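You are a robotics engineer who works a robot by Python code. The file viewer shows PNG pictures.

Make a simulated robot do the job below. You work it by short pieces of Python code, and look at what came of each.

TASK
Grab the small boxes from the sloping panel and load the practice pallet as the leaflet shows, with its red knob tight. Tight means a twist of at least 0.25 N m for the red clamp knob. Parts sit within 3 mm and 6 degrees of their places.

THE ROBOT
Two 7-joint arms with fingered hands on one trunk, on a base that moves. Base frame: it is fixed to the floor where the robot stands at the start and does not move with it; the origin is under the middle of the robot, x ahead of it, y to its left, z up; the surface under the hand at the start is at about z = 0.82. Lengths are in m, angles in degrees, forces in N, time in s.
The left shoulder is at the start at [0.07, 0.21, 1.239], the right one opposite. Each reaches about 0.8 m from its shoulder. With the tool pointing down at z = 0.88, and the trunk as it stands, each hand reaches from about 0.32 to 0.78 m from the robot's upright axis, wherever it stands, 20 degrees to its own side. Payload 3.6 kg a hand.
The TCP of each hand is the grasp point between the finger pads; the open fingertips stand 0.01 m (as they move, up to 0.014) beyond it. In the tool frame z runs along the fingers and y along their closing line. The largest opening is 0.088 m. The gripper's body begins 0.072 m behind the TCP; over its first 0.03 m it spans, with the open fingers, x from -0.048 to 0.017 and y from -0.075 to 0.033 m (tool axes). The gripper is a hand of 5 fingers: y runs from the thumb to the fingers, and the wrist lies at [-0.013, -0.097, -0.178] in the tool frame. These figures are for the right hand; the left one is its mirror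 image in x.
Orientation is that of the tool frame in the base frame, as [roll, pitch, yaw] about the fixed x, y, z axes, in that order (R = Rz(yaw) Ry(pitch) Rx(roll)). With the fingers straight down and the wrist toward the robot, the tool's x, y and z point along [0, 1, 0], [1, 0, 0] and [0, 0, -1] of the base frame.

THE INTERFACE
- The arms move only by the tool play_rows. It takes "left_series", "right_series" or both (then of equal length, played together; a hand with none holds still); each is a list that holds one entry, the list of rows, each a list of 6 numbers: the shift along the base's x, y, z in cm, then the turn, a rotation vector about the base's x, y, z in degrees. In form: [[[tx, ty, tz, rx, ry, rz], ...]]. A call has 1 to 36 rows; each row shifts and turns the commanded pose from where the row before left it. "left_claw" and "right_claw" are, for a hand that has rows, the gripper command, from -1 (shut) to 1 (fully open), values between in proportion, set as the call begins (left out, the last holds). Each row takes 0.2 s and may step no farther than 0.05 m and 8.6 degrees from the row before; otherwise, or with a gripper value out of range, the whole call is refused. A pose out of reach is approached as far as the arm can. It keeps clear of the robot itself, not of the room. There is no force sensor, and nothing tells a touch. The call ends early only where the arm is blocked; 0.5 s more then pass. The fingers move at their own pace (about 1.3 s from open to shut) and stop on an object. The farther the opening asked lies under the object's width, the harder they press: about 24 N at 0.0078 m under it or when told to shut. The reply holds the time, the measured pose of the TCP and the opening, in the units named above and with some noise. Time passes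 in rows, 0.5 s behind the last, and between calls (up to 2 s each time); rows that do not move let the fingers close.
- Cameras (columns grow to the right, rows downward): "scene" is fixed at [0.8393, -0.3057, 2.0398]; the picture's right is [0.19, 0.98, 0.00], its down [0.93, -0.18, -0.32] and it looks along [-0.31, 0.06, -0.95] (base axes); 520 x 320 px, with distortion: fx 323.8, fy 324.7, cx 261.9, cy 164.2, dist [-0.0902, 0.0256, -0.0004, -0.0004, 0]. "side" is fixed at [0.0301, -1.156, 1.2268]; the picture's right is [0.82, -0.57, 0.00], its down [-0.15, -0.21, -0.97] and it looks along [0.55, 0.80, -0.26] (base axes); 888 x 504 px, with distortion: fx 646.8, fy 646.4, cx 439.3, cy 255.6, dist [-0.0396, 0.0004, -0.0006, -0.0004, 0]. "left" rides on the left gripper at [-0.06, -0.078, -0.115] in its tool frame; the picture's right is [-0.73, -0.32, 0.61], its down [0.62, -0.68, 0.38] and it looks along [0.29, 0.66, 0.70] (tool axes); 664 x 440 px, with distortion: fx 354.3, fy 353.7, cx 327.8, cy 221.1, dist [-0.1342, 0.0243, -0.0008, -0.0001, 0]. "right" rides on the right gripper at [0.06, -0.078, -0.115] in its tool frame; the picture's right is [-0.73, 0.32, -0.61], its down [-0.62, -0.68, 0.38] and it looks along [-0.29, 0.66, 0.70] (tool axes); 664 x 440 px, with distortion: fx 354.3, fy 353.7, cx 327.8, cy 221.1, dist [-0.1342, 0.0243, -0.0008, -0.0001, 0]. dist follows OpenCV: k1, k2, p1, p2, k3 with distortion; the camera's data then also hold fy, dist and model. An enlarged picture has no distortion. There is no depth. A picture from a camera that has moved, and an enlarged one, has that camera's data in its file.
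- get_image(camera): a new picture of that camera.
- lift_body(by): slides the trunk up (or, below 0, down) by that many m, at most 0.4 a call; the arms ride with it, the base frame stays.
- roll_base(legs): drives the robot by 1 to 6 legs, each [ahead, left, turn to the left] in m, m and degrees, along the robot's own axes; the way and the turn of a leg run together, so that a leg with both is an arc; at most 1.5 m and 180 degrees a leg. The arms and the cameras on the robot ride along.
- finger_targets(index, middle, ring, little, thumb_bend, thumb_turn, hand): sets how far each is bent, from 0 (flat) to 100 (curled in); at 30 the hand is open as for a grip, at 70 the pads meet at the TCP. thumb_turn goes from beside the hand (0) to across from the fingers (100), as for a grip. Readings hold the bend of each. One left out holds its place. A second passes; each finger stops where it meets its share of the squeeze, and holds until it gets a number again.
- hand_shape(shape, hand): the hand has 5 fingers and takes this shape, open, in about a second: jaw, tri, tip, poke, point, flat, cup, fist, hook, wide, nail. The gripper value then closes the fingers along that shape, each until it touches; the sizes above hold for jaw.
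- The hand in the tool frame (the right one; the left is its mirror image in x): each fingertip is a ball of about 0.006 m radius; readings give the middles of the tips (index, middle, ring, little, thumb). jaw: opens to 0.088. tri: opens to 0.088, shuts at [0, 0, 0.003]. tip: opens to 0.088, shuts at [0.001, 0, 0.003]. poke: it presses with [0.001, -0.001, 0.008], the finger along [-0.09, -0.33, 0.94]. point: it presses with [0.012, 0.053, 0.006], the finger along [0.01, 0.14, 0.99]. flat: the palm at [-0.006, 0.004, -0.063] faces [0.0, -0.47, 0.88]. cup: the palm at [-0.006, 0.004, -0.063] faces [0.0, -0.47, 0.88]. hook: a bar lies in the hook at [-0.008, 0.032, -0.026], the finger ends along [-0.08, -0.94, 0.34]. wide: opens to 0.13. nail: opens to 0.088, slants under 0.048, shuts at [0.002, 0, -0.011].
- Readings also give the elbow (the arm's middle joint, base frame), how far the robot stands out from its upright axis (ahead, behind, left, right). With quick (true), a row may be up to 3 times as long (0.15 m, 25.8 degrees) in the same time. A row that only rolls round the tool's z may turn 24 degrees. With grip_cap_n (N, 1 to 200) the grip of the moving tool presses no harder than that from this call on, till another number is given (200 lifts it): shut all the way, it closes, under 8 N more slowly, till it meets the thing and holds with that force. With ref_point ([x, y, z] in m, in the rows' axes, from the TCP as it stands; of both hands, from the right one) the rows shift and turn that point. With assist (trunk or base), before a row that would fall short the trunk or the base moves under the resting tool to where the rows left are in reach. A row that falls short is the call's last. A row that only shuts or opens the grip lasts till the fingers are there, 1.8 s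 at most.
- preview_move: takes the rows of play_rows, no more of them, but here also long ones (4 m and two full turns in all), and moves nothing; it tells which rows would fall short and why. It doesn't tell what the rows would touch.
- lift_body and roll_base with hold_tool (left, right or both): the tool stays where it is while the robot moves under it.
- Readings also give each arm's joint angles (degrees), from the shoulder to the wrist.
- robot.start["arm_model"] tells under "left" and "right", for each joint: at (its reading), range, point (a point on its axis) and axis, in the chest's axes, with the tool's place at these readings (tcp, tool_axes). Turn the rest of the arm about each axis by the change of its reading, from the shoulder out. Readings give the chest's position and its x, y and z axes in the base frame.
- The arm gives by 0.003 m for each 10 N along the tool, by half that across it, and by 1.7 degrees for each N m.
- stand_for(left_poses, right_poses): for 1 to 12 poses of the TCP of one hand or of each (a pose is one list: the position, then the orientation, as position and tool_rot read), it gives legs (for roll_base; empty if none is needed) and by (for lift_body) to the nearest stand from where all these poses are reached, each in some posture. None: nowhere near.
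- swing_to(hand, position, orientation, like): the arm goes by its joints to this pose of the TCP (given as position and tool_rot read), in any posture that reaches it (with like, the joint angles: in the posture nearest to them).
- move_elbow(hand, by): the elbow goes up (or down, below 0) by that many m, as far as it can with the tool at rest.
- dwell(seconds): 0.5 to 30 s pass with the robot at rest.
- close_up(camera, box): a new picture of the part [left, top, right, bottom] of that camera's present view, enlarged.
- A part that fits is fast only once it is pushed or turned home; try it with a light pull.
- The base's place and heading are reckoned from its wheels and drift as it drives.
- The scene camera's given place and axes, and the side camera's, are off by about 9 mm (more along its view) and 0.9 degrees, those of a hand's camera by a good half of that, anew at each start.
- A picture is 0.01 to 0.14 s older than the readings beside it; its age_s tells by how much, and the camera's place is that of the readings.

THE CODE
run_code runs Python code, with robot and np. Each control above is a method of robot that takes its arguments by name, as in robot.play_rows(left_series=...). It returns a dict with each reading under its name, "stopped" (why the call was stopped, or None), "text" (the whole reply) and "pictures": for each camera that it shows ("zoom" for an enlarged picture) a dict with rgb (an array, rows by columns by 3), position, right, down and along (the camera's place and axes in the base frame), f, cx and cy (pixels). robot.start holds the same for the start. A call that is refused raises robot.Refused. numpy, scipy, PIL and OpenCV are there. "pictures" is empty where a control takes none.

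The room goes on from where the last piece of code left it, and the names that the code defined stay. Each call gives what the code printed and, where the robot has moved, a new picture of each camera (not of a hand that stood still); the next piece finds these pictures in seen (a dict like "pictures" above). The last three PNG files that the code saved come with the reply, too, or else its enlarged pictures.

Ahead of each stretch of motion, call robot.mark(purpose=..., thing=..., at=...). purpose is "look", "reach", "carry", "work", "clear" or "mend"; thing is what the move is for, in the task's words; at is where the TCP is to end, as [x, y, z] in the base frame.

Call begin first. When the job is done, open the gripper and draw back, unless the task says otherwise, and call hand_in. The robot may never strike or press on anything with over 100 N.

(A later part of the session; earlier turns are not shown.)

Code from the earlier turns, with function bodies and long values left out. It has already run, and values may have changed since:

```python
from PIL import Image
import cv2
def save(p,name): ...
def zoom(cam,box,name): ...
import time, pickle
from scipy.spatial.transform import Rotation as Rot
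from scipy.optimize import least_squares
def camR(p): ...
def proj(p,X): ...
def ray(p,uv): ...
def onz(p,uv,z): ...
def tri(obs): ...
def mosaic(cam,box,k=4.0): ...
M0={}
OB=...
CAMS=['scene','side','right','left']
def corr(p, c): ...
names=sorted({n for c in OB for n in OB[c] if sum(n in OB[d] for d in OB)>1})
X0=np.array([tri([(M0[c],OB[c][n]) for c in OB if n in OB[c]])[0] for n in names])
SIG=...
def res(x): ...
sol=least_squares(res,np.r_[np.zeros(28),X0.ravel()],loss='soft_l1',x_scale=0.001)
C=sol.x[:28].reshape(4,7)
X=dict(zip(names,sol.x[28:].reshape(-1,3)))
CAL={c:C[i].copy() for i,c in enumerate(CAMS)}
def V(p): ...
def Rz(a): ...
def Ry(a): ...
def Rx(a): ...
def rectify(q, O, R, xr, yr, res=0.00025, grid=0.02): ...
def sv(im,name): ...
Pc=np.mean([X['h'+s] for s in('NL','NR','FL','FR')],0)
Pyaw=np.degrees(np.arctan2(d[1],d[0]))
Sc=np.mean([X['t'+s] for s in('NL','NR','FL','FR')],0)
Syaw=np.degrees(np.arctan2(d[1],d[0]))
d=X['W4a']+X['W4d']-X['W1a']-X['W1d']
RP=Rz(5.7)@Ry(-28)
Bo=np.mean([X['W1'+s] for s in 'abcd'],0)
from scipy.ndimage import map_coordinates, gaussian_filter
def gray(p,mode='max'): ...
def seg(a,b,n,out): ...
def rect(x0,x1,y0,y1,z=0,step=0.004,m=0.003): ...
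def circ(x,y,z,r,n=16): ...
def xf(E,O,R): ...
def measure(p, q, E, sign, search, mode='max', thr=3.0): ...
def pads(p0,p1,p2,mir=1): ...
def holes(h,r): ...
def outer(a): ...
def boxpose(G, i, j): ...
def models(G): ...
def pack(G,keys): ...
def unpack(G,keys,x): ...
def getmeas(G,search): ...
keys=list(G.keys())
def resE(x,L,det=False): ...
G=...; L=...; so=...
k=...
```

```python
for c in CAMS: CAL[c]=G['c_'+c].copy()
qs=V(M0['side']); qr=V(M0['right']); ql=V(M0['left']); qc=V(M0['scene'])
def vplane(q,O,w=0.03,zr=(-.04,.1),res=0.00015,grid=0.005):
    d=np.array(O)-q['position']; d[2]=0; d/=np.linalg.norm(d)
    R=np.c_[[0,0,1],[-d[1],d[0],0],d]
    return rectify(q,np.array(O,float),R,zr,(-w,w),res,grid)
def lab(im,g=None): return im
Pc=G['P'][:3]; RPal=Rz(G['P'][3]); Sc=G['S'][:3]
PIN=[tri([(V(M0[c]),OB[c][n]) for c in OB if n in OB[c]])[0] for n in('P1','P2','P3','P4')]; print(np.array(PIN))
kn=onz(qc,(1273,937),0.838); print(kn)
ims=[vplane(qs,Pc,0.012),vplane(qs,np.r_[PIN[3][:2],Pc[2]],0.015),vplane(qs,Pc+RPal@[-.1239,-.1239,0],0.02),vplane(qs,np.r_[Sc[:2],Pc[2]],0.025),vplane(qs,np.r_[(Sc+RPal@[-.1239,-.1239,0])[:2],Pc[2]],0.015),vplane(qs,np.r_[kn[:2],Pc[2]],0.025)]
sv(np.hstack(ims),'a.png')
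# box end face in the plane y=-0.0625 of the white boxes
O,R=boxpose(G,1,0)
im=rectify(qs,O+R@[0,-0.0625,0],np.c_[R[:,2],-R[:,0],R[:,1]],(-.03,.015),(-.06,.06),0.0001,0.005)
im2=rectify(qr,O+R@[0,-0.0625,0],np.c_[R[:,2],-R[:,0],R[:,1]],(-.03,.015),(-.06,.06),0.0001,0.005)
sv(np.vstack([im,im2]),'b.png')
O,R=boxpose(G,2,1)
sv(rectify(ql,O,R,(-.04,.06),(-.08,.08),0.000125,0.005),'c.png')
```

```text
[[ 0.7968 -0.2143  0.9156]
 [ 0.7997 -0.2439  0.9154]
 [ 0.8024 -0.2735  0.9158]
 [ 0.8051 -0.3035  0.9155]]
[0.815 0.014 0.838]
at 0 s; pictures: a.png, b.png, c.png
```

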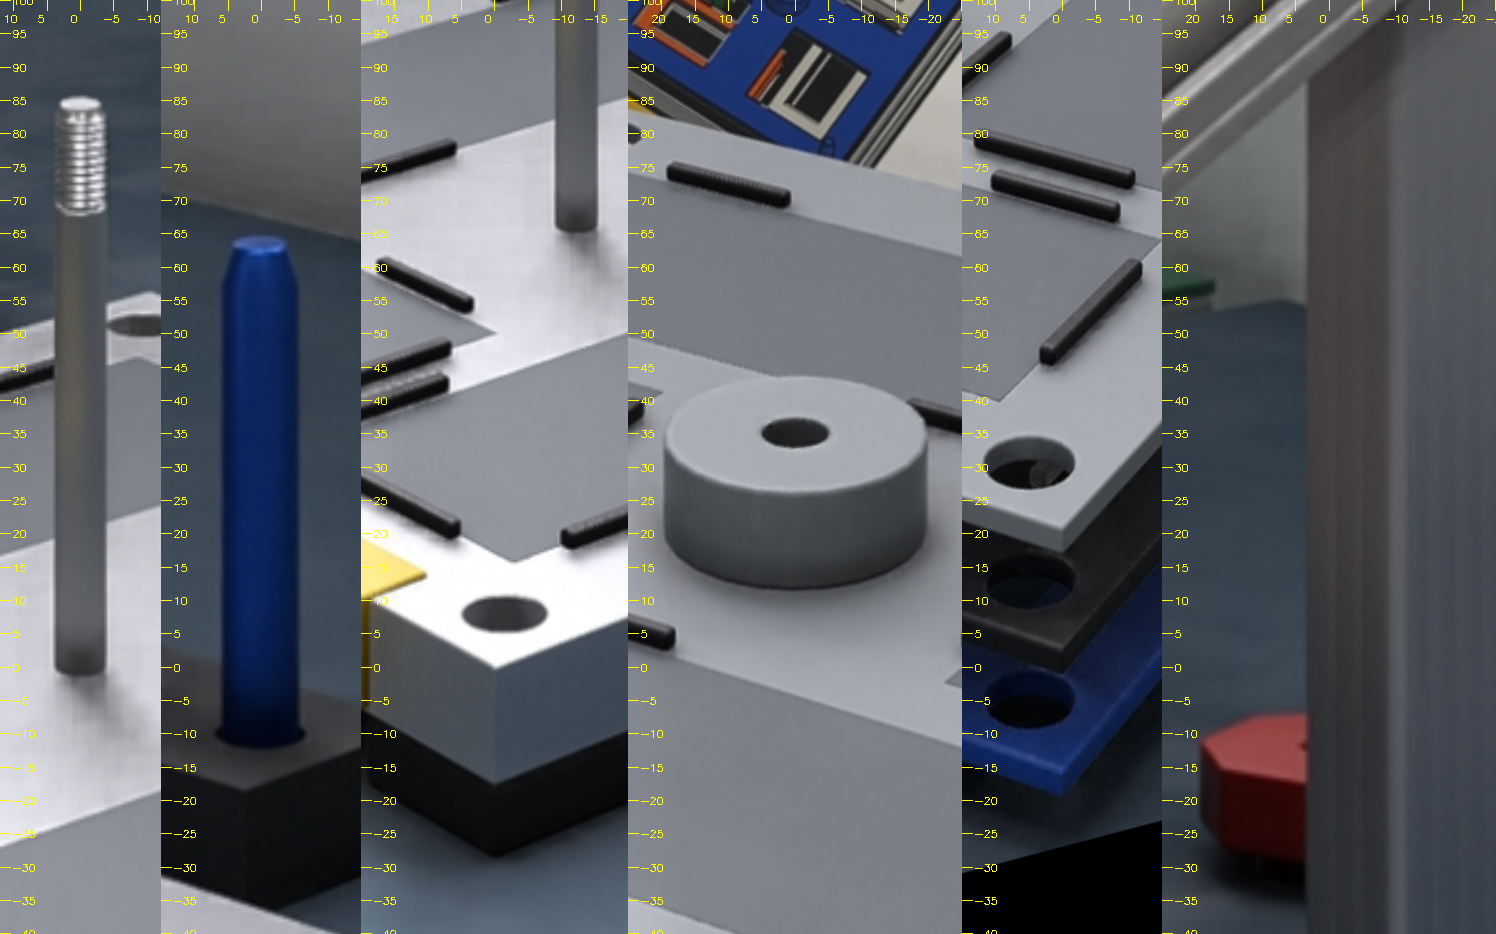

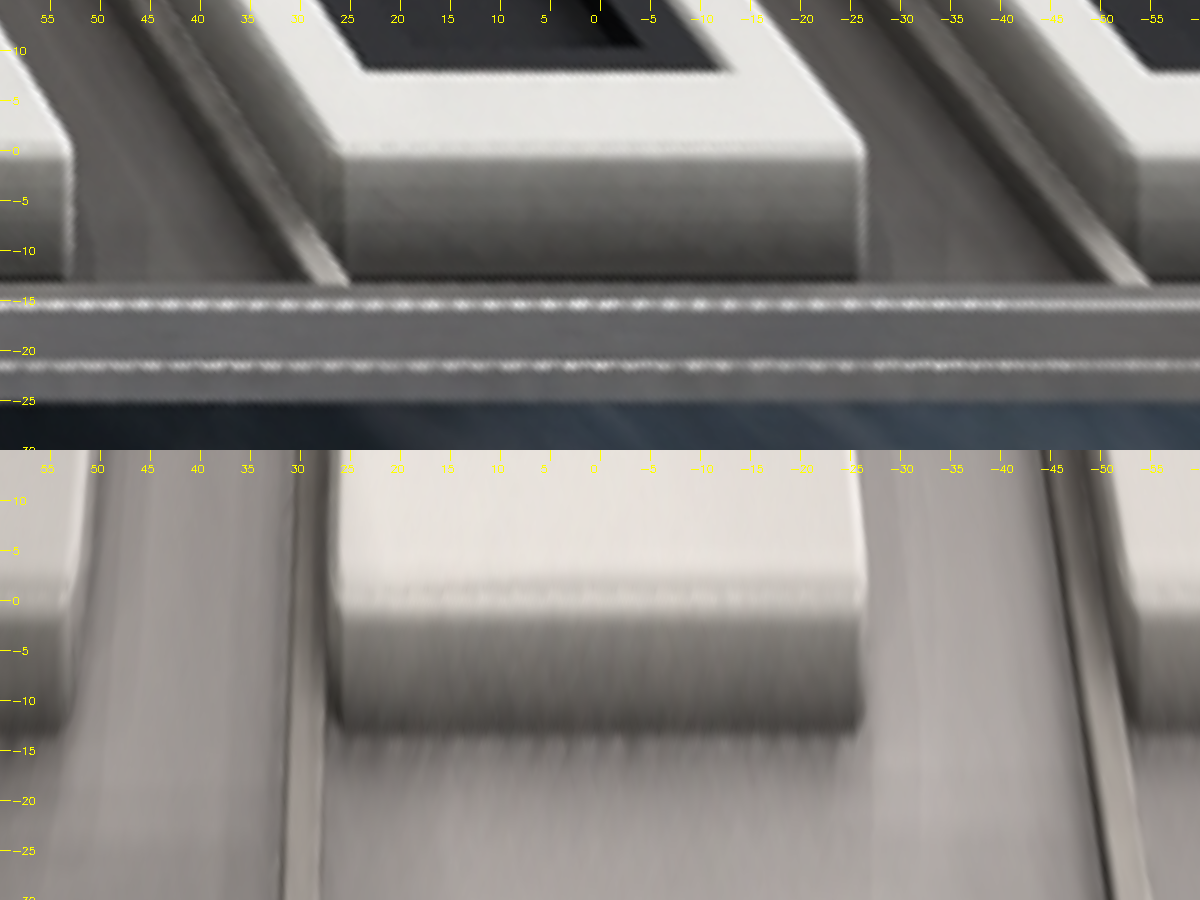

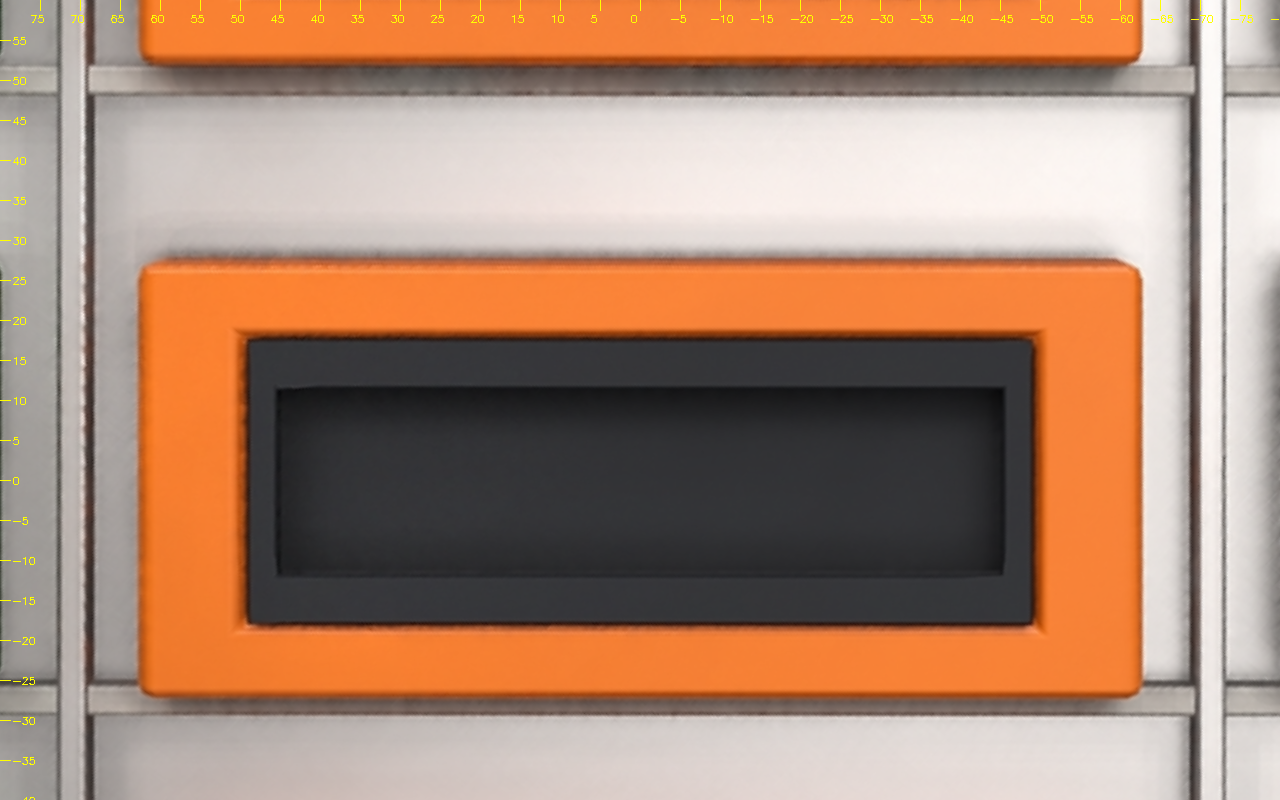

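```python
AM=robot.start['arm_model']
def rotm(ax,a):
    x,y,z=ax; c,s=np.cos(a),np.sin(a); C_=1-c
    return np.array([[c+x*x*C_,x*y*C_-z*s,x*z*C_+y*s],[y*x*C_+z*s,c+y*y*C_,y*z*C_-x*s],[z*x*C_-y*s,z*y*C_+x*s,c+z*z*C_]])
for h in AM:
    m=AM[h]; m['A']=np.array(m['axis']); m['A']/=np.linalg.norm(m['A'],axis=1)[:,None]; m['Pn']=np.array(m['point']); m['lo'],m['hi']=np.array(m['range']).T
def fk(h,q):
    m=AM[h]; R=np.eye(3); t=np.zeros(3); Ps=[];As=[]
    for i in range(7):
        p=R@m['Pn'][i]+t; a=R@m['A'][i]; Ps.append(p);As.append(a)
        Ri=rotm(a,np.radians(q[i]-m['at'][i])); R=Ri@R; t=Ri@(t-p)+p
    return R@m['tcp']+t,R@np.array(m['tool_axes']).T,np.array(Ps),np.array(As)
def ik(h,p,R,q0,it=60,center=0.15):
    m=AM[h]; q=np.array(q0,float); mid=(m['lo']+m['hi'])/2; half=(m['hi']-m['lo'])/2
    for k in range(it):
        pp,RR,Ps,As=fk(h,q); e=np.r_[p-pp,0.3*Rot.from_matrix(R@RR.T).as_rotvec()]
        J=np.r_[np.cross(As,pp-Ps).T,0.3*As.T]
        Ji=J.T@np.linalg.inv(J@J.T+1e-4*np.eye(6))
        u=(q-mid)/half; g=-center*u**5*(1 if k<it-8 else 0)
        dq=Ji@e+(np.eye(7)-Ji@J)@g; dq*=min(1,0.35/max(np.abs(dq).max(),1e-9))
        q=np.clip(q+np.degrees(dq),m['lo'],m['hi'])
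    pp,RR,Ps,As=fk(h,q)
    return q,np.linalg.norm(np.r_[p-pp,0.3*Rot.from_matrix(R@RR.T).as_rotvec()]),np.minimum(q-m['lo'],m['hi']-q).min(),Ps
RD=np.array([[0,1,0],[1,0,0],[0,0,-1.]])
def rpy(R): return Rot.from_matrix(R).as_euler('xyz',degrees=True)
def fromrpy(a): return Rot.from_euler('xyz',a,degrees=True).as_matrix()
for h in AM:
    Pn=AM[h]['Pn']; print(h,np.linalg.norm(Pn[3]-Pn[1]),np.linalg.norm(Pn[5]-Pn[3]))
# surroundings
def pf(Xw): return RPal.T@(np.array(Xw)-Pc)
print('table edge',[onz(qc,uv,0.8244) for uv in[(15,737),(1410,339),(1775,1130),(1400,1246)]])
print('base',[onz(qc,uv,0.25) for uv in[(770,270),(1157,390),(805,480),(850,190),(1052,166)]])
k=2348/2184
print('panel top right',tri([(qs,(889*k,545*k)),(qc,(1063,858)),(qr,(902,112)),(ql,(1206,268))]))
print('panel top left',tri([(qs,(449*k,457*k)),(qc,(1689,660))]))
print('panel low right',tri([(qs,(403*k,952*k)),(qc,(918,522)),(qr,(141,970))]))
print('leaflet top left',tri([(qs,(1424*k,429*k)),(qc,(787,1220)),(qr,(1597,280))]))
print('leaflet bottom left',onz(qr,(1172,790),0.8244),pf(onz(qr,(1172,790),0.8244)))
print('knob',tri([(qc,(1273,937)),(qs,proj(qs,np.r_[kn[:2],Pc[2]-0.012]+0.002*np.array([-0.83,0.56,0]))[0])]))
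sv(robot.close_up(camera='side',box=[0,0,500,504])['pictures']['zoom']['rgb'],'a.png')
```

```text
left 0.30821151827924925 0.2926342768713193
right 0.30813013484565255 0.29264873141703523
table edge [array([ 0.4714, -0.893 ,  0.8244]), array([0.3679, 0.2691, 0.8244]), array([1.0165, 0.3296, 0.8244]), array([1.0354, 0.0443, 0.8244])]
base [array([-0.1146, -0.2146,  0.25  ]), array([0.1428, 0.2157, 0.25  ]), array([ 0.1699, -0.2264,  0.25  ]), array([-0.2056, -0.0935,  0.25  ]), array([-0.1866,  0.1664,  0.25  ])]
panel top right (array([ 0.7458, -0.1497,  1.0172]), [0.0006540440792319044, 0.0009960366168987403, 0.0019323659446826918, 0.001746060945996415])
panel top left (array([0.7052, 0.286 , 1.0171]), [6.158309014822933e-05, 6.158309014814852e-05])
panel low right (array([ 0.4543, -0.1736,  0.8598]), [0.000993561883725086, 0.0002577588789376446, 0.0007541658893926966])
leaflet top left (array([ 0.9149, -0.3574,  1.0857]), [0.0013134411508085068, 0.0014731140757111942, 0.00028303857403093845])
leaflet bottom left [ 0.77   -0.3714  0.8244] [ 0.1576 -0.0398 -0.028 ]
knob (array([0.8142, 0.0141, 0.8403]), [0.0012071743730949441, 0.0012071743730948962])
at 0 s; pictures: a.png
```

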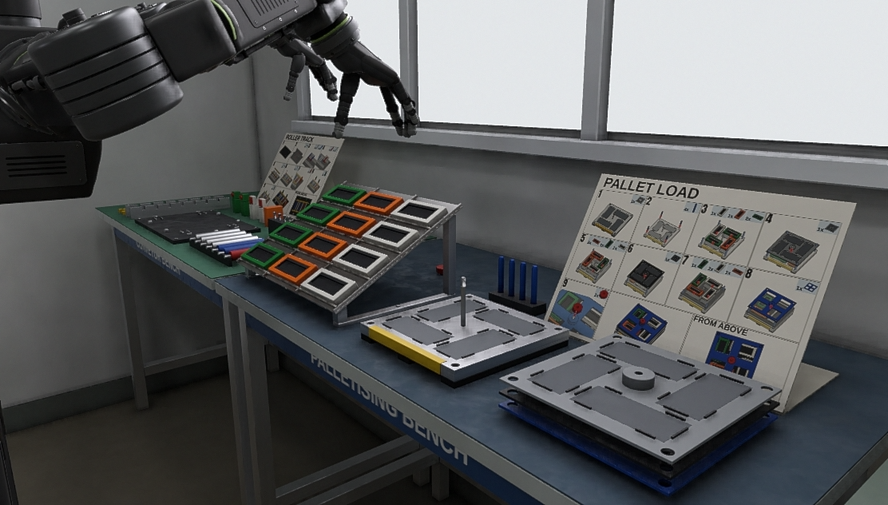

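```python
PYAW=G['P'][3]
def pose(p,R): return list(map(float,p))+list(map(float,rpy(R)))
def boxgrasp(i,j):
    O,R=boxpose(G,i,j); return O,R@RD
SL={'A':(-.071,.0353,0),'B':(-.0353,-.071,90),'C':(.071,-.0353,0),'D':(.0353,.071,90)}
def slot(n,layer,sg=1):
    x,y,a=SL[n]
    if layer==1: y=-y
    return Pc+RPal@[x,y,0.0135+0.018*layer],RPal@Rz(a*sg)@RD
def T(h,sg,yawpin=0):
    L={}
    for i in(0,3):
        for j in(0,2): L['box%d%d'%(i,j)]=boxgrasp(i,j)
    for n in 'ABCD': L[n]=slot(n,0,sg)
    L['pin1']=(PIN[0]-[0,0,.02],RPal@RD); L['pinFR']=(Pc+RPal@[.111,-.111,.05],RPal@RD); L['pinNR']=(Pc+RPal@[-.111,-.111,.05],RPal@RD)
    L['sheet']=(Sc+[0,0,.01],RPal@RD); L['shp']=(Pc+[0,0,.1],RPal@RD)
    return L
for h,sg in(('right',1),('right',-1),('left',1),('left',-1)):
    L=T(h,sg)
    for ks in([k for k in L if k not in('shp','pinNR','sheet')],[k for k in L if k not in('shp','pinNR','sheet','pin1','pinFR')],[k for k in L if k not in('shp','box02','box32')]):
        r=robot.stand_for(**{h+'_poses':[pose(*L[k]) for k in ks]}); print(h,sg,len(ks),r['text'][:200].replace('\n',' '))
```

```text
right 1 10 legs: [[0.15, 0.075, 0.0], [0.0, 0.0, 15.0]] by: 0.0
right 1 8 legs: [[0.15, 0.075, 0.0], [0.0, 0.0, 15.0]] by: 0.0
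right 1 10 legs: [[0.15, -0.15, 0.0], [0.0, 0.0, 15.0]] by: 0.0
right -1 10 legs: [[0.15, 0.075, 0.0], [0.0, 0.0, 15.0]] by: 0.0
right -1 8 legs: [[0.15, 0.075, 0.0]] by: 0.0
right -1 10 legs: [[0.3, -0.225, 0.0]] by: 0.1
left 1 10 legs: [[0.225, -0.375, 0.0]] by: 0.0
left 1 8 legs: [[0.225, -0.375, 0.0]] by: 0.0
left 1 10 legs: [[0.225, -0.525, 0.0]] by: 0.0
left -1 10 legs: [[0.225, -0.375, 0.0]] by: 0.0
left -1 8 legs: [[0.225, -0.3, 0.0]] by: 0.0
left -1 10 legs: [[0.225, -0.525, 0.0]] by: 0.0
at 0 s; pictures: scene, side
```

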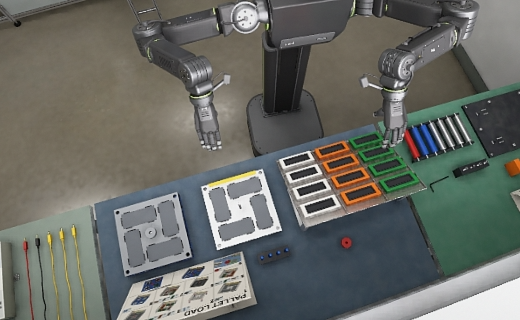

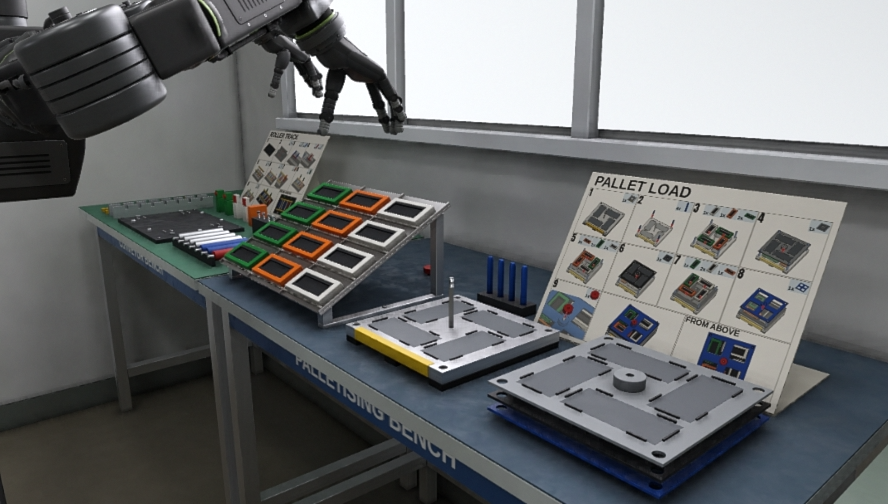

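```python
def sub2(a1,a2,p,q):
    # rot(a1,t1) rot(a2,t2) p = q ; returns list of (t1,t2)
    d=a1@a2; al=(d*(a2@p)-a1@q)/(d*d-1); be=(d*(a1@q)-a2@p)/(d*d-1); cr=np.cross(a1,a2)
    g2=(p@p-al*al-be*be-2*al*be*d)/(cr@cr)
    if g2<0: return []
    out=[]
    for g in(np.sqrt(g2),-np.sqrt(g2)):
        z=al*a1+be*a2+g*cr; out.append((sub1(a1,z,q),sub1(a2,p,z)))
    return out
def cr3(a,b): return np.array([a[1]*b[2]-a[2]*b[1],a[2]*b[0]-a[0]*b[2],a[0]*b[1]-a[1]*b[0]])
def sub1(a,p,q):
    p=p-a*(a@p); q=q-a*(a@q); return np.arctan2(a@cr3(p,q),p@q)
def dec3(A,R):
    out=[]
    for t1,t2 in sub2(A[0],A[1],A[2],R@A[2]):
        Rr=(rotm(A[0],t1)@rotm(A[1],t2)).T@R; out.append(np.degrees([t1,t2,sub1(A[2],A[1],Rr@A[1])]))
    return out
def wrap(a): return (a+180)%360-180
def iks(h,p,R,n=36):
    m=AM[h]; Sx,E0,W0=m['Pn'][1],m['Pn'][3],m['Pn'][5]; R0=np.array(m['tool_axes']).T; Rt=R@R0.T; W=p+Rt@(W0-m['tcp']); A=m['A']; at=np.array(m['at'])
    D=np.linalg.norm(W-Sx)
    if 'tab' not in m:
        qs_=np.linspace(20,144,125); m['tab']=(qs_,np.array([np.linalg.norm(E0+rotm(A[3],np.radians(a-at[3]))@(W0-E0)-Sx) for a in qs_]))
    qs_,ds=m['tab']
    if D>ds.max() or D<ds.min(): return []
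    q4=np.interp(-D,-ds,qs_); R4=rotm(A[3],np.radians(q4-at[3])); w=E0+R4@(W0-E0)-Sx; u=(W-Sx)/D; w/=np.linalg.norm(w)
    ax=cr3(w,u); Rb=rotm(ax/np.linalg.norm(ax),np.arccos(np.clip(w@u,-1,1))); out=[]
    for ps in np.arange(n)*2*np.pi/n:
        Rs=rotm(u,ps)@Rb
        for a in dec3(A[:3],Rs):
            a=wrap(a+at[:3])
            if np.any(a<m['lo'][:3]) or np.any(a>m['hi'][:3]): continue
            for b in dec3(A[4:],(Rs@R4).T@Rt):
                q=np.r_[a,q4,wrap(b+at[4:])]; mg=np.minimum(q-m['lo'],m['hi']-q).min()
                if mg>0: out.append((mg,q,Sx+Rs@(E0-Sx),W))
    return out
def chestclear(Sx,E,W):
    P=np.vstack([Sx+(E-Sx)*t for t in(0.6,0.8,1)]+[E+(W-E)*t for t in(.25,.5,.75,1)])
    d=np.maximum(np.abs(P-[0.0,0,-0.03])-[0.14,0.15,0.13],0); return np.linalg.norm(d,axis=1).min()
def tochest(st,p,R):
    Rb=Rz(st[2]); return Rb.T@(p-[st[0],st[1],st[3]])-[0.004,0,0],Rb.T@R
def best(h,st,p,R,n=24):
    so=[s for s in iks(h,*tochest(st,p,R),n=n) if chestclear(AM[h]['Pn'][1],s[2],s[3])>0.05 and s[2][2]+st[3]>1.0]
    return max(so,key=lambda s:s[0]) if so else None
print(best('right',(0,0,0,1.24),np.array([0.4348,-0.367,1.1777]),RD))
def table(h,st,L): return ' '.join('%s:%s'%(k,('%d'%b[0] if (b:=best(h,st,*v)) else '--')) for k,v in L.items())
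def TT(sg):
    L={}
    for i in(0,3):
        for j in(0,1,2): L['b%d%d'%(i,j)]=boxgrasp(i,j)
    for n in 'AC': L[n]=slot(n,0)
    for n in 'BD':
        L[n+'+']=slot(n,0,1); L[n+'-']=slot(n,0,-1)
    L['pin1']=(PIN[0]-[0,0,.02],RPal@RD); L['pFR']=(Pc+RPal@[.111,-.111,.05],RPal@RD); L['pNR']=(Pc+RPal@[-.111,-.111,.05],RPal@RD)
    L['sh']=(Sc+[0,0,.01],RPal@RD); L['sh-']=(Sc+[0,0,.01],RPal@Rz(-30)@RD);L['shp']=(Pc+[0,0,.1],RPal@RD)
    return L
L=TT(1)
for st in[(0.12,0,0,1.24),(0.12,0,0,1.32),(0.15,-0.05,5,1.28),(0.18,-0.05,5,1.30),(0.15,-0.15,5,1.28),(0.15,-0.25,5,1.28),(0.2,-0.25,5,1.30),(0.2,-0.35,5,1.30)]:
    print(st)
    for h in('right','left'): print('  ',h[0],table(h,st,L))
```

```text
(np.float64(21.006820911528152), array([ 14.9459, 114.1555,  -6.3422, 122.9932,  94.7144, -53.3678,  34.8879]), array([ 0.0632, -0.4903,  0.1266]), array([ 0.3339, -0.3796,  0.1155]))
(0.12, 0, 0, 1.24)
   r b00:3 b01:-- b02:-- b30:13 b31:9 b32:4 A:22 C:47 B+:12 B-:3 D+:21 D-:2 pin1:39 pFR:45 pNR:33 sh:-- sh-:23 shp:30
   l b00:-- b01:-- b02:3 b30:6 b31:3 b32:10 A:-- C:-- B+:-- B-:-- D+:-- D-:-- pin1:-- pFR:-- pNR:-- sh:-- sh-:-- shp:--
(0.12, 0, 0, 1.32)
   r b00:24 b01:25 b02:-- b30:26 b31:13 b32:6 A:34 C:53 B+:11 B-:11 D+:23 D-:8 pin1:46 pFR:47 pNR:36 sh:-- sh-:-- shp:38
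   l b00:-- b01:29 b02:20 b30:4 b31:19 b32:27 A:-- C:-- B+:-- B-:-- D+:-- D-:-- pin1:-- pFR:-- pNR:-- sh:-- sh-:-- shp:--
(0.15, -0.05, 5, 1.28)
   r b00:16 b01:-- b02:-- b30:7 b31:6 b32:-- A:17 C:46 B+:20 B-:3 D+:33 D-:0 pin1:37 pFR:49 pNR:25 sh:33 sh-:56 shp:20
   l b00:-- b01:17 b02:10 b30:6 b31:8 b32:20 A:-- C:-- B+:-- B-:-- D+:-- D-:-- pin1:-- pFR:-- pNR:-- sh:-- sh-:-- shp:--
(0.18, -0.05, 5, 1.3)
   r b00:18 b01:18 b02:-- b30:12 b31:0 b32:-- A:17 C:45 B+:23 B-:4 D+:37 D-:0 pin1:35 pFR:51 pNR:24 sh:39 sh-:59 shp:17
   l b00:14 b01:19 b02:13 b30:3 b31:9 b32:17 A:-- C:-- B+:-- B-:-- D+:-- D-:-- pin1:-- pFR:-- pNR:-- sh:-- sh-:-- shp:--
(0.15, -0.15, 5, 1.28)
   r b00:-- b01:-- b02:-- b30:6 b31:3 b32:-- A:15 C:35 B+:35 B-:1 D+:35 D-:5 pin1:35 pFR:43 pNR:12 sh:52 sh-:53 shp:15
   l b00:22 b01:11 b02:15 b30:6 b31:18 b32:26 A:-- C:-- B+:-- B-:-- D+:-- D-:20 pin1:-- pFR:-- pNR:-- sh:-- sh-:-- shp:--
(0.15, -0.25, 5, 1.28)
   r b00:-- b01:-- b02:-- b30:4 b31:-- b32:-- A:5 C:27 B+:36 B-:-- D+:38 D-:-- pin1:31 pFR:34 pNR:5 sh:50 sh-:35 shp:12
   l b00:14 b01:13 b02:27 b30:15 b31:25 b32:38 A:5 C:7 B+:-- B-:17 D+:-- D-:36 pin1:24 pFR:-- pNR:-- sh:-- sh-:-- shp:9
(0.2, -0.25, 5, 1.3)
   r b00:-- b01:-- b02:-- b30:1 b31:-- b32:-- A:12 C:24 B+:38 B-:-- D+:43 D-:0 pin1:28 pFR:31 pNR:3 sh:44 sh-:37 shp:10
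   l b00:15 b01:15 b02:23 b30:15 b31:18 b32:32 A:1 C:8 B+:-- B-:21 D+:-- D-:40 pin1:27 pFR:-- pNR:-- sh:-- sh-:-- shp:5
(0.2, -0.35, 5, 1.3)
   r b00:-- b01:-- b02:-- b30:-- b31:-- b32:-- A:3 C:17 B+:37 B-:5 D+:44 D-:-- pin1:17 pFR:25 pNR:4 sh:31 sh-:23 shp:8
   l b00:14 b01:22 b02:32 b30:18 b31:28 b32:51 A:1 C:16 B+:-- B-:38 D+:2 D-:41 pin1:29 pFR:12 pNR:-- sh:-- sh-:-- shp:11
at 0 s; pictures: none, as the robot has not moved
```

```python
def bestb(h,st,p,R,n=24):
    so=[s for s in iks(h,*tochest(st,p,R),n=n) if chestclear(AM[h]['Pn'][1],s[2],s[3])>0.05 and s[2][2]+st[3]>1.0]
    return [max([s[0] for s in so if s[1][5]*sg>0],default=-1) for sg in(1,-1)]
L=TT(1); ks=['b00','b01','b02','b30','b31','b32','A','C','B+','D+','pin1','pFR','pNR','shp']
t0=time.time(); out=[]
for x in(0.05,0.1,0.15):
  for y in(-0.05,0,0.05,0.1):
    for a in(0,10,20):
      for z in(1.30,1.35,1.40):
        st=(x,y,a,z); m=[]
        for k in ks:
            b=bestb('right',st,*L[k],n=18); m.append(b)
            if max(b)<0: break
        m=np.array(m); out.append((m.max(1).min(),st,m))
out.sort(key=lambda o:-o[0]); print(time.time()-t0,ks)
for o in out[:10]: print(round(o[0]),o[1],'\n  +',np.round(o[2][:,0]).astype(int),'\n  -',np.round(o[2][:,1]).astype(int), [np.round(bestb('right',o[1][:3]+(z,),*L['sh-'])).tolist() for z in(o[1][3],1.15)])
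```

```text
3.5795462131500244 ['b00', 'b01', 'b02', 'b30', 'b31', 'b32', 'A', 'C', 'B+', 'D+', 'pin1', 'pFR', 'pNR', 'shp']
2 (0.15, 0.05, 20, 1.35) 
  + [18 27  2  7 19  6 24 25  8 28 26 51 43 28] 
  - [18 27  2 20 26  6 27 67  4 21 55 48 24 36] [[-1, -1], [22.0, 22.0]]
-1 (0.05, -0.05, 0, 1.3) 
  + [24  1 -1] 
  - [24  1 -1] [[-1, -1], [30.0, 34.0]]
-1 (0.05, -0.05, 0, 1.35) 
  + [35 13 -1] 
  - [36 13 -1] [[-1, -1], [30.0, 34.0]]
-1 (0.05, -0.05, 0, 1.4) 
  + [35 16 -1] 
  - [35 16 -1] [[-1, -1], [30.0, 34.0]]
-1 (0.05, -0.05, 10, 1.3) 
  + [26  5 -1] 
  - [26  5 -1] [[-1, -1], [32.0, 39.0]]
-1 (0.05, -0.05, 10, 1.35) 
  + [33 18 -1] 
  - [33 18 -1] [[-1, -1], [32.0, 39.0]]
-1 (0.05, -0.05, 10, 1.4) 
  + [38 18 -1] 
  - [38 18 -1] [[-1, -1], [32.0, 39.0]]
-1 (0.05, -0.05, 20, 1.3) 
  + [21 -1] 
  - [21 -1] [[-1, -1], [29.0, 39.0]]
-1 (0.05, -0.05, 20, 1.35) 
  + [32 25 -1] 
  - [32 25 -1] [[-1, -1], [29.0, 39.0]]
-1 (0.05, -0.05, 20, 1.4) 
  + [40 24 -1] 
  - [40 24 -1] [[-1, -1], [29.0, 39.0]]
at 0 s; pictures: none, as the robot has not moved
```

```python
def up(P,dz): return P[0]+[0,0,dz],P[1]
def along(P,d): return P[0]-P[1][:,2]*d,P[1]
LL={'b%d%d'%(i,j):boxgrasp(i,j) for i in(0,3) for j in(0,2)}
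LL.update({'b00u':along(boxgrasp(0,0),0.05),'b30u':along(boxgrasp(3,0),0.05)})
for n in 'ABCD':
    LL[n]=slot(n,0,-1); LL[n+'m']=slot(n,1,-1); LL[n+'u']=up(slot(n,0,-1),0.09); LL[n+'mu']=up(slot(n,1,-1),0.07)
LR={'pin1':(PIN[0]-[0,0,.02],RPal@RD),'pFR':(Pc+RPal@[.111,-.111,.05],RPal@RD),'pNR':(Pc+RPal@[-.111,-.111,.05],RPal@Rz(30)@RD),'pNL':(Pc+RPal@[-.111,.111,.05],RPal@Rz(30)@RD),'sh':(Sc+[0,0,.01],RPal@RD),'shp':(Pc+[0,0,.11],RPal@RD)}
t0=time.time(); out=[]
for x in(0.12,0.16,0.2,0.24):
  for y in(-0.2,-0.25,-0.3,-0.35,-0.4):
    for a in(-25,-15,-5,5):
      for z in(1.28,1.32,1.36,1.40):
        st=(x,y,a,z); m=[]
        for h,L in(('left',LL),('right',LR)):
          for k in L:
            b=bestb(h,st,*L[k],n=18); m.append(b)
            if max(b)<0: break
          if max(b)<0: break
        m=np.array(m); out.append((m.max(1).min(),st,m))
out.sort(key=lambda o:-o[0]); print(time.time()-t0,list(LL),list(LR))
for o in out[:8]: print(round(o[0]),o[1],'\n  +',np.round(o[2][:,0]).astype(int),'\n  -',np.round(o[2][:,1]).astype(int))
```

```text
27.829363584518433 ['b00', 'b02', 'b30', 'b32', 'b00u', 'b30u', 'A', 'Am', 'Au', 'Amu', 'B', 'Bm', 'Bu', 'Bmu', 'C', 'Cm', 'Cu', 'Cmu', 'D', 'Dm', 'Du', 'Dmu'] ['pin1', 'pFR', 'pNR', 'pNL', 'sh', 'shp']
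6 (0.16, -0.3, 5, 1.32) 
  + [21 34 -1 24 10 -1  6  7  6  6 24 25 11 19 15 20 13 20 43 20 32 24 20 13  8 -1 21 11] 
  - [21 34 27 50 10 18  6  7  6  6 26 39 30 36 15 20 13 20 43 20 42 24 20 35 14 11 47 11]
5 (0.16, -0.3, 5, 1.36) 
  + [30 36  2 36 18 -1  8  7  5  6 23 30 16 22 10 19 13 21 39 15 37 22 11  9 13 -1 17  8] 
  - [30 36 34 56 18 23  8  7  5  6 23 41 29 37 13 21 13 21 39 15 43 22 11 37 21 18 55 11]
4 (0.12, -0.3, 5, 1.28) 
  + [15 37 -1 20  4 -1 10  9 10  9 23 27 19 20 13 23 13 23 40 15 37 20 13 24 14  5 31 17] 
  - [15 37 20 53  4 14 10  9 10  9 24 40 28 40 15 23 13 23 40 15 37 20 13 36 14 17 49 17]
3 (0.16, -0.25, -5, 1.32) 
  + [20 21  3 27  9  1  3  5  7  3 23 18 12 11 14 18 15 16 30 25 20 19 10 20 12 -1 19 12] 
  - [20 21 22 38  9 12  3  5  7  3 30 42 34 36 14 18 15 16 44 26 41 31 10 40 21 18 60 18]
2 (0.12, -0.2, -5, 1.28) 
  + [16 22 -1 15  6  1  7  3  5  5 18 16 12  9  6 19  9 17 31 10 25 17 14 36 22  4 21 21] 
  - [16 22  7 32  6  2  7  3  5  5 19 39 24 39  7 19  9 17 41 10 43 17 14 40 25 20 56 22]
2 (0.2, -0.3, 5, 1.32) 
  + [18 29 -1 25  8 -1  4  3  2  2 20 23 11 14 12 18 13 16 34 24 22 19 23  7  9 -1 22  5] 
  - [18 29 21 44  8 11  4  3  2  2 29 41 32 32 12 18 13 16 41 25 39 29 26 31  9 10 40  5]
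2 (0.2, -0.3, 5, 1.36) 
  + [28 32  6 31 17  2  4  4  2  2 22 30 15 19 10 16 13 17 41 22 27 24 21  3 13 -1 20  7] 
  - [28 32 27 50 17 16  4  4  2  2 27 43 31 37 15 18 13 17 43 22 39 27 23 33 17 20 48  7]
2 (0.16, -0.35, 5, 1.28) 
  + [12 32 -1 23  2 -1  6  6  6  6 20 26 10 20 20 19 19 20 43 31 36 25 11 19  4 10 19  9] 
  - [12 30 24 56  2 15  6  6  6  6 37 37 37 34 20 19 19 20 43 32 40 34 11 29  7 13 36  9]
at 0 s; pictures: none, as the robot has not moved
```

```python
def LRy(y):
    return {'pin1':(PIN[0]-[0,0,.02],RPal@Rz(y)@RD),'pFR':(Pc+RPal@[.111,-.111,.05],RPal@Rz(y)@RD),'pNR':(Pc+RPal@[-.111,-.111,.05],RPal@Rz(y+30)@RD),'pNL':(Pc+RPal@[-.111,.111,.05],RPal@Rz(y+30)@RD),'sh':(Sc+[0,0,.01],RPal@Rz(y)@RD),'shp':(Pc+[0,0,.11],RPal@Rz(y)@RD)}
t0=time.time(); out=[]
for x in(0.08,0.12,0.16,0.2,0.24):
  for y in(-0.3,-0.34,-0.38,-0.42):
    for a in(5,15,25):
      for z in(1.28,1.32,1.36):
        st=(x,y,a,z); m=[]
        for h,L in(('left',LL),('right',LRy(25))):
          for k in L:
            b=bestb(h,st,*L[k],n=18); m.append(b)
            if b[1]<0: break
          if b[1]<0: break
        m=np.array(m); out.append((m[:,1].min(),st,m))
out.sort(key=lambda o:-o[0]); print(time.time()-t0,list(LL),list(LR))
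for o in out[:8]: print(round(o[0]),o[1],'\n  -',np.round(o[2][:,1]).astype(int))
st=out[0][1]
for k in('A','C','b00u','B','D'):
    b=best('left',st,*LL[k],n=72); print(k,np.round(b[1]),b[2],b[3])
k=2348/2184
for nm,uv in(('barA near end',(183,1640)),('barA far end',(715,1440)),('barB far end',(770,1500)),('barB near',(380,1672)),('leg foot1',(730,1618)),('foot2',(808,1678))):
    print(nm,[np.round(onz(qs,np.array(uv)*k,z),2).tolist() for z in(0,0.15,0.25)])
```

```text
24.614019870758057 ['b00', 'b02', 'b30', 'b32', 'b00u', 'b30u', 'A', 'Am', 'Au', 'Amu', 'B', 'Bm', 'Bu', 'Bmu', 'C', 'Cm', 'Cu', 'Cmu', 'D', 'Dm', 'Du', 'Dmu'] ['pin1', 'pFR', 'pNR', 'pNL', 'sh', 'shp']
10 (0.16, -0.38, 15, 1.36) 
  - [33 43 41 58 21 33 14 12 11 10 24 42 29 39 15 27 18 21 34 12 36 20 18 45 21 29 49 23]
10 (0.16, -0.38, 15, 1.32) 
  - [24 43 35 63 13 28 11 11 10 10 27 40 31 38 18 23 16 21 37 18 36 23 27 38 14 26 42 22]
9 (0.12, -0.38, 15, 1.28) 
  - [20 46 34 59  9 30 14 13 15 14 24 41 28 38 15 24 17 24 30 11 29 17 21 38 14 25 43 21]
9 (0.2, -0.42, 25, 1.36) 
  - [35 44 45 46 23 35 22 10 11  9 23 40 27 38 15 25 16 22 30 12 34 18 37 40 14 18 28 11]
8 (0.16, -0.42, 15, 1.28) 
  - [18 45 36 56  8 26 10 10 12 10 34 40 36 40 20 22 22 21 34 27 32 30 20 33  8 25 32 21]
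6 (0.2, -0.42, 25, 1.32) 
  - [26 47 40 54 15 30 13  9 11  9 25 38 28 37 18 24 17 21 34 16 33 20 37 34  6 15 29 10]
6 (0.16, -0.3, 5, 1.32) 
  - [21 34 27 50 10 18  6  7  6  6 26 39 30 36 15 20 13 20 43 20 42 24 25 43 20 25 56 23]
5 (0.2, -0.42, 15, 1.36) 
  - [32 40 38 49 21 27 20 13  7  5 35 40 36 36 23 24 19 18 39 28 39 32 17 41 17 23 38 15]
A [ -4.  -0. -42.  97. -24. -63.  37.] [ 0.0661  0.19   -0.3074] [ 0.2818 -0.0075 -0.3162]
C [ 48.  -8. -91.  53.  14. -56.  76.] [ 0.2886  0.1392 -0.2017] [ 0.4097 -0.1013 -0.3162]
b00u [-38.   1.   4. 123.  33. -23. -34.] [-0.1005  0.2192 -0.2584] [ 0.186   0.2334 -0.3163]
B [ 48.   1. -90.  61.  81. -42. -49.] [ 0.296   0.1859 -0.2048] [ 0.4211 -0.054  -0.3162]
D [ 57.  11. -96.  51. 112. -45. -79.] [ 0.3236  0.2388 -0.1685] [ 0.5149  0.0738 -0.3162]
barA near end [[0.57, 0.61, 0.0], [0.51, 0.4, 0.15], [0.46, 0.25, 0.25]]
barA far end [[1.1, 0.63, 0.0], [0.97, 0.41, 0.15], [0.88, 0.27, 0.25]]
barB far end [[1.09, 0.51, 0.0], [0.96, 0.31, 0.15], [0.87, 0.17, 0.25]]
barB near [[0.69, 0.48, 0.0], [0.61, 0.28, 0.15], [0.56, 0.15, 0.25]]
leg foot1 [[0.96, 0.38, 0.0], [0.85, 0.19, 0.15], [0.77, 0.07, 0.25]]
foot2 [[0.97, 0.27, 0.0], [0.86, 0.1, 0.15], [0.78, -0.02, 0.25]]
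at 0 s; pictures: none, as the robot has not moved
```

```python
def tcp(r,h): return np.array(r[h+'_position']),fromrpy(r[h+'_tool_rot'])
def tipsW(r,h):
    p,R=tcp(r,h); return np.array(r[h+'_fingertips'])@R.T+p
def crop(q,Xc,half,size=420,draw=(),balls=(),rad=0.006):
    c=proj(q,Xc)[0]; dist=(np.array(Xc)-q['position'])@q['along']; hp=half*q['f']/dist; s=size/(2*hp)
    M=np.array([[s,0,size/2-s*c[0]],[0,s,size/2-s*c[1]]]); im=cv2.warpAffine(q['rgb'],M,(size,size),flags=cv2.INTER_CUBIC)
    im=(255*(im/255.)**0.75).astype(np.uint8)
    for B in balls:
        d=B-q['position']; d/=np.linalg.norm(d); e1=np.cross(d,[0.1,0.2,1]); e1/=np.linalg.norm(e1); e2=np.cross(d,e1); a=np.linspace(0,2*np.pi,30)[:,None]
        uv=proj(q,B+rad*(np.cos(a)*e1+np.sin(a)*e2))@M[:,:2].T+M[:,2]; cv2.polylines(im,[(uv*16).astype(np.int32)],True,(255,0,0),1,cv2.LINE_AA,4)
    for Pl in draw:
        uv=proj(q,Pl)@M[:,:2].T+M[:,2]; cv2.polylines(im,[(uv*16).astype(np.int32)],True,(255,0,255),1,cv2.LINE_AA,4)
    return im
r0=robot.start; tr=tipsW(r0,'right'); tl=tipsW(r0,'left')
ims=[crop(qr,tr[4],0.02,balls=tr),crop(qr,tr[1],0.025,balls=tr),crop(qs,tr[:].mean(0)-[0.025,0,0],0.07,balls=tr),crop(qc,tr[1],0.035,balls=tr)]
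ims2=[crop(ql,tl[4],0.02,balls=tl),crop(ql,tl[1],0.025,balls=tl),crop(qs,tl[:].mean(0)-[0.025,0,0],0.07,balls=tl),crop(qc,tl[1],0.035,balls=tl)]
sv(np.vstack([np.hstack(ims),np.hstack(ims2)]),'a.png')
```

```text
at 0 s; pictures: a.png
```

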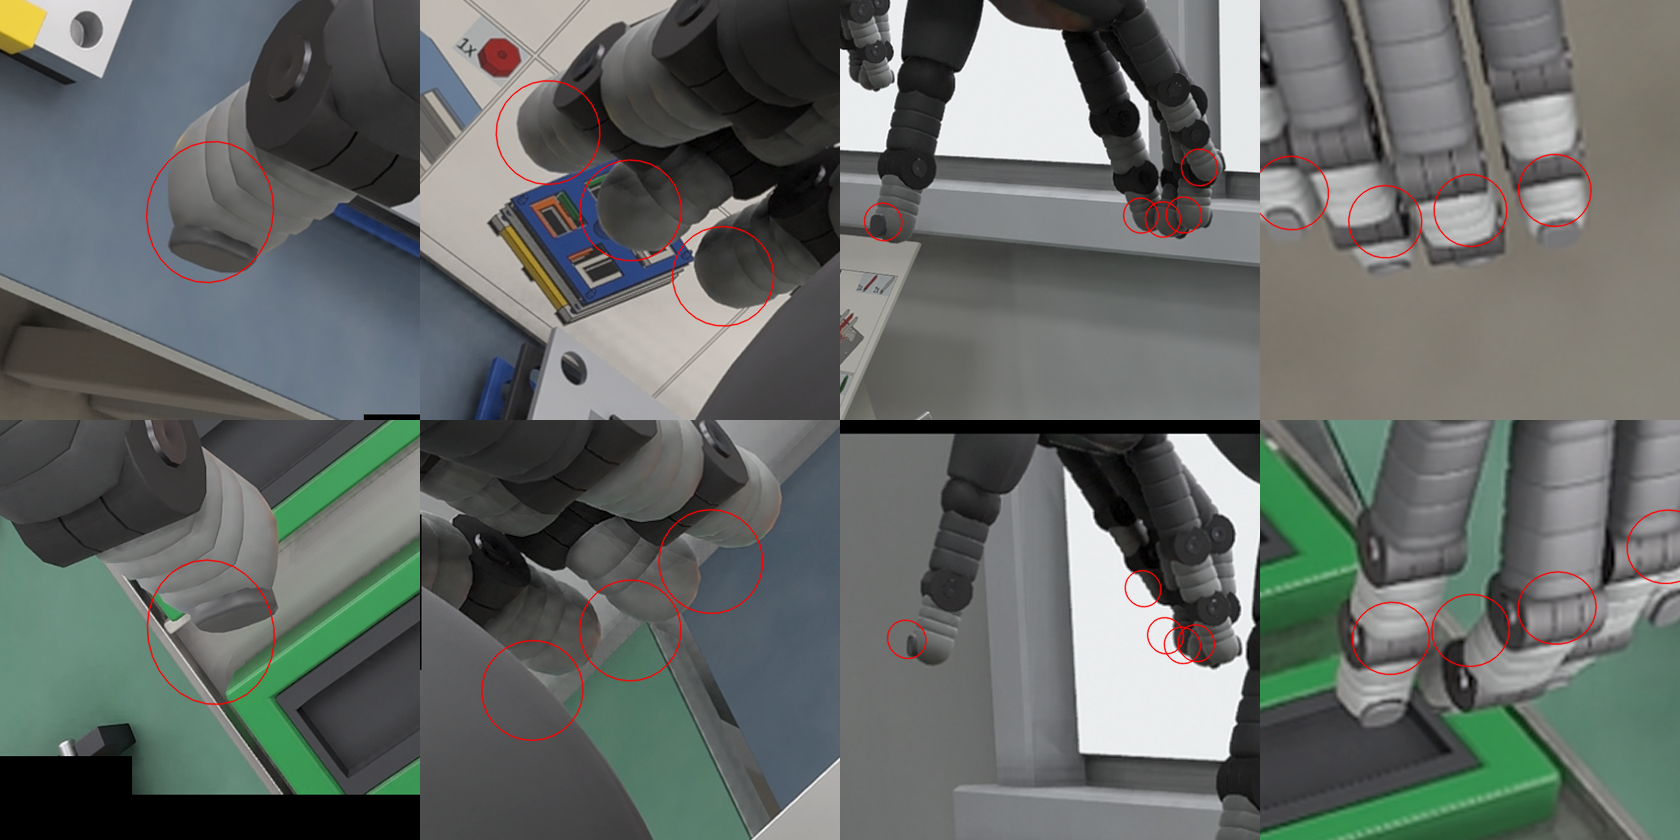

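```python
def row(P0,P1): return list(map(float,np.r_[(P1[0]-P0[0])*100,Rot.from_matrix(P1[1]@P0[1].T).as_rotvec(degrees=True)]))
def emu(st,P):
    Rb=Rz(st[2]); return Rb.T@(P[0]-[st[0],st[1],st[3]-1.2398]),Rb.T@P[1]
def prev(h,cur,Ps):
    rows=[];c=cur
    for P in Ps: rows.append(row(c,P)); c=P
    return robot.preview_move(**{h+'_series':[rows]})
st=(0.16,-0.38,15,1.35)
cur=tcp(r0,'left')
for (i,j),n,ly in(((3,2),'A',0),((0,0),'A',1),((3,0),'D',0),((0,1),'B',0),((2,2),'C',0),((0,2),'D',1)):
    g=boxgrasp(i,j); s=slot(n,ly,-1)
    Ps=[along(g,0.05),g,along(g,0.05),up(s,0.11),s,up(s,0.1),along(g,0.05)]
    r=prev('left',cur,[emu(st,P) for P in Ps]); print(i,j,n,r['text'][:600]); 
print(r.keys())
```

```text
3 2 A every row is in reach
left fingertips at the last pose, as now bent (base frame): [[0.653, 0.432, 0.956], [0.657, 0.445, 0.955], [0.658, 0.459, 0.958], [0.651, 0.474, 0.971], [0.567, 0.452, 0.91]]
0 0 A left hand would fall short: row 4, 5, 6 (row 4: the arm would meet the robot's body; short by 0.046 m and 4.0 degrees; another posture of the arm reaches the last pose; with assist the robot looks for a place from which the rows are in reach)
left fingertips at the last pose, as now bent (base frame): [[0.396, 0.181, 0.843], [0.4, 0.195, 0.843], [0.401, 0.209, 0.845], [0.394, 0.223, 0.859], [0.31, 0.201, 0.797]]
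3 0 D every row is in reach
left fingertips at the last pose, as now bent (base frame): [[0.603, 0.145, 0.955], [0.607, 0.159, 0.955], [0.608, 0.173, 0.958], [0.601, 0.187, 0.971], [0.517, 0.165, 0.91]]
0 1 B every row is in reach
left fingertips at the last pose, as now bent (base frame): [[0.421, 0.324, 0.843], [0.425, 0.338, 0.843], [0.426, 0.352, 0.846], [0.419, 0.366, 0.859], [0.335, 0.345, 0.798]]
2 2 C every row is in reach
left fingertips at the last pose, as now bent (base frame): [[0.584, 0.444, 0.918], [0.588, 0.457, 0.918], [0.589, 0.471, 0.921], [0.582, 0.486, 0.934], [0.498, 0.464, 0.872]]
0 2 D left hand would fall short: row 1, 2, 3, 7 (row 1: joint 7 at its end (1 is at the shoulder); short by 0.025 m and 1.0 degrees; another posture of the arm reaches the last pose; with assist the robot looks for a place from which the rows are in reach)
left fingertips at the last pose, as now bent (base frame): [[0.446, 0.468, 0.844], [0.45, 0.481, 0.843], [0.451, 0.495, 0.846], [0.444, 0.51, 0.859], [0.36, 0.488, 0.798]]
dict_keys(['stopped', 'text', 'left hand would fall short', 'left fingertips at the last pose, as now bent (base frame)', 'pictures'])
at 0 s; pictures: scene, side
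```

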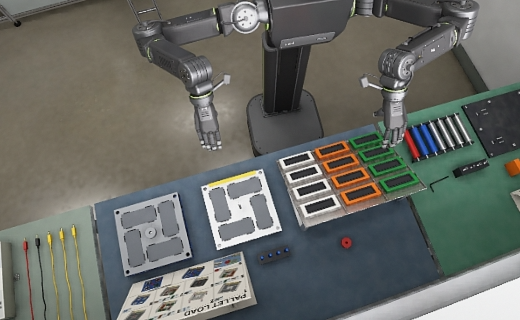

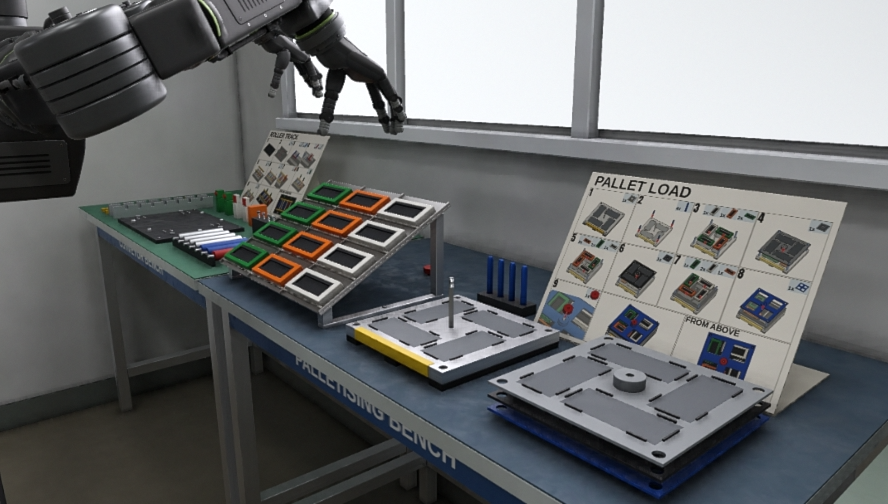

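```python
SEQ=[((3,2),'A',0),((3,0),'D',0),((2,2),'C',0),((3,1),'B',0),((2,1),'D',1),((2,0),'A',1),((1,2),'B',1),((1,1),'C',1),((0,1),'A',2),((0,2),'D',2),((1,0),'C',2),((0,0),'B',2)]
def cyc(k):
    (i,j),n,ly=SEQ[k]; g=boxgrasp(i,j); s=slot(n,ly,-1); h=0.11-0.018*ly
    return [along(g,0.05),g,along(g,0.05),up(s,h),s,up(s,h)]
import re
def evalstand(st):
    o=[]
    for k in range(12):
        pre=[up(slot('C',0,-1),0.15)]+(cyc(k-1)[3:] if k else [])
        r=prev('left',cur,[emu(st,P) for P in pre+cyc(k)]); t=r['text'].split('\n')[0]
        if 'every row' not in t:
            m=re.search(r'row ([\d, ]+) \(row \d+: (.*?); short by ([\d.]+) m and ([\d.]+)',t); o.append((k,[int(a)-len(pre) for a in m.group(1).split(',')],m.group(2)[:22],m.group(3)) if m else (k,t[:100]))
    return o
t0=time.time()
for st in[(0.16,-0.38,15,1.35),(0.12,-0.38,15,1.33),(0.12,-0.40,15,1.30),(0.14,-0.43,20,1.33),(0.10,-0.42,15,1.30),(0.12,-0.35,10,1.30)]:
    print(st,evalstand(st),round(time.time()-t0))
```

```text
(0.16, -0.38, 15, 1.35) [(5, [4, 6], 'the arm would meet the', '0.042'), (6, [1, 2, 3, 4, 5, 6], 'joint 7 at its end (1 ', '0.013'), (9, [1, 2, 3, 4, 5, 6], 'joint 7 at its end (1 ', '0.021')] 7
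(0.12, -0.38, 15, 1.33) [(2, [4, 5, 6], 'joint 3, 5 at its end ', '0.414'), (4, [5], 'the arm would meet the', '0.013'), (5, [-1, 4, 5, 6], 'the arm would meet the', '0.014'), (6, [2, 4, 5, 6], 'joint 7 at its end (1 ', '0.052'), (9, [1, 2, 3, 4, 5, 6], 'joint 7 at its end (1 ', '0.013')] 17
(0.12, -0.4, 15, 1.3) [(2, [4, 5, 6], 'joint 3, 5 at its end ', '0.437'), (6, [1, 2, 3, 4], 'joint 7 at its end (1 ', '0.023'), (9, [1, 2, 3, 4, 5, 6], 'joint 7 at its end (1 ', '0.025')] 23
(0.14, -0.43, 20, 1.33) [(2, [4, 5, 6], 'joint 3, 5 at its end ', '0.381'), (6, [1, 2, 3, 4, 5, 6], 'joint 7 at its end (1 ', '0.05'), (9, [1, 2, 3, 4, 5, 6], 'joint 7 at its end (1 ', '0.06')] 30
(0.1, -0.42, 15, 1.3) [(2, [4, 5, 6], 'joint 3, 5 at its end ', '0.416'), (6, [1, 2, 3, 4, 5, 6], 'joint 7 at its end (1 ', '0.037'), (9, [1, 2, 3, 4, 5, 6], 'joint 7 at its end (1 ', '0.044')] 36
(0.12, -0.35, 10, 1.3) [(11, [1, 2, 3, 4], 'joint 3, 6 at its end ', '0.133')] 41
at 0 s; pictures: scene, side
```

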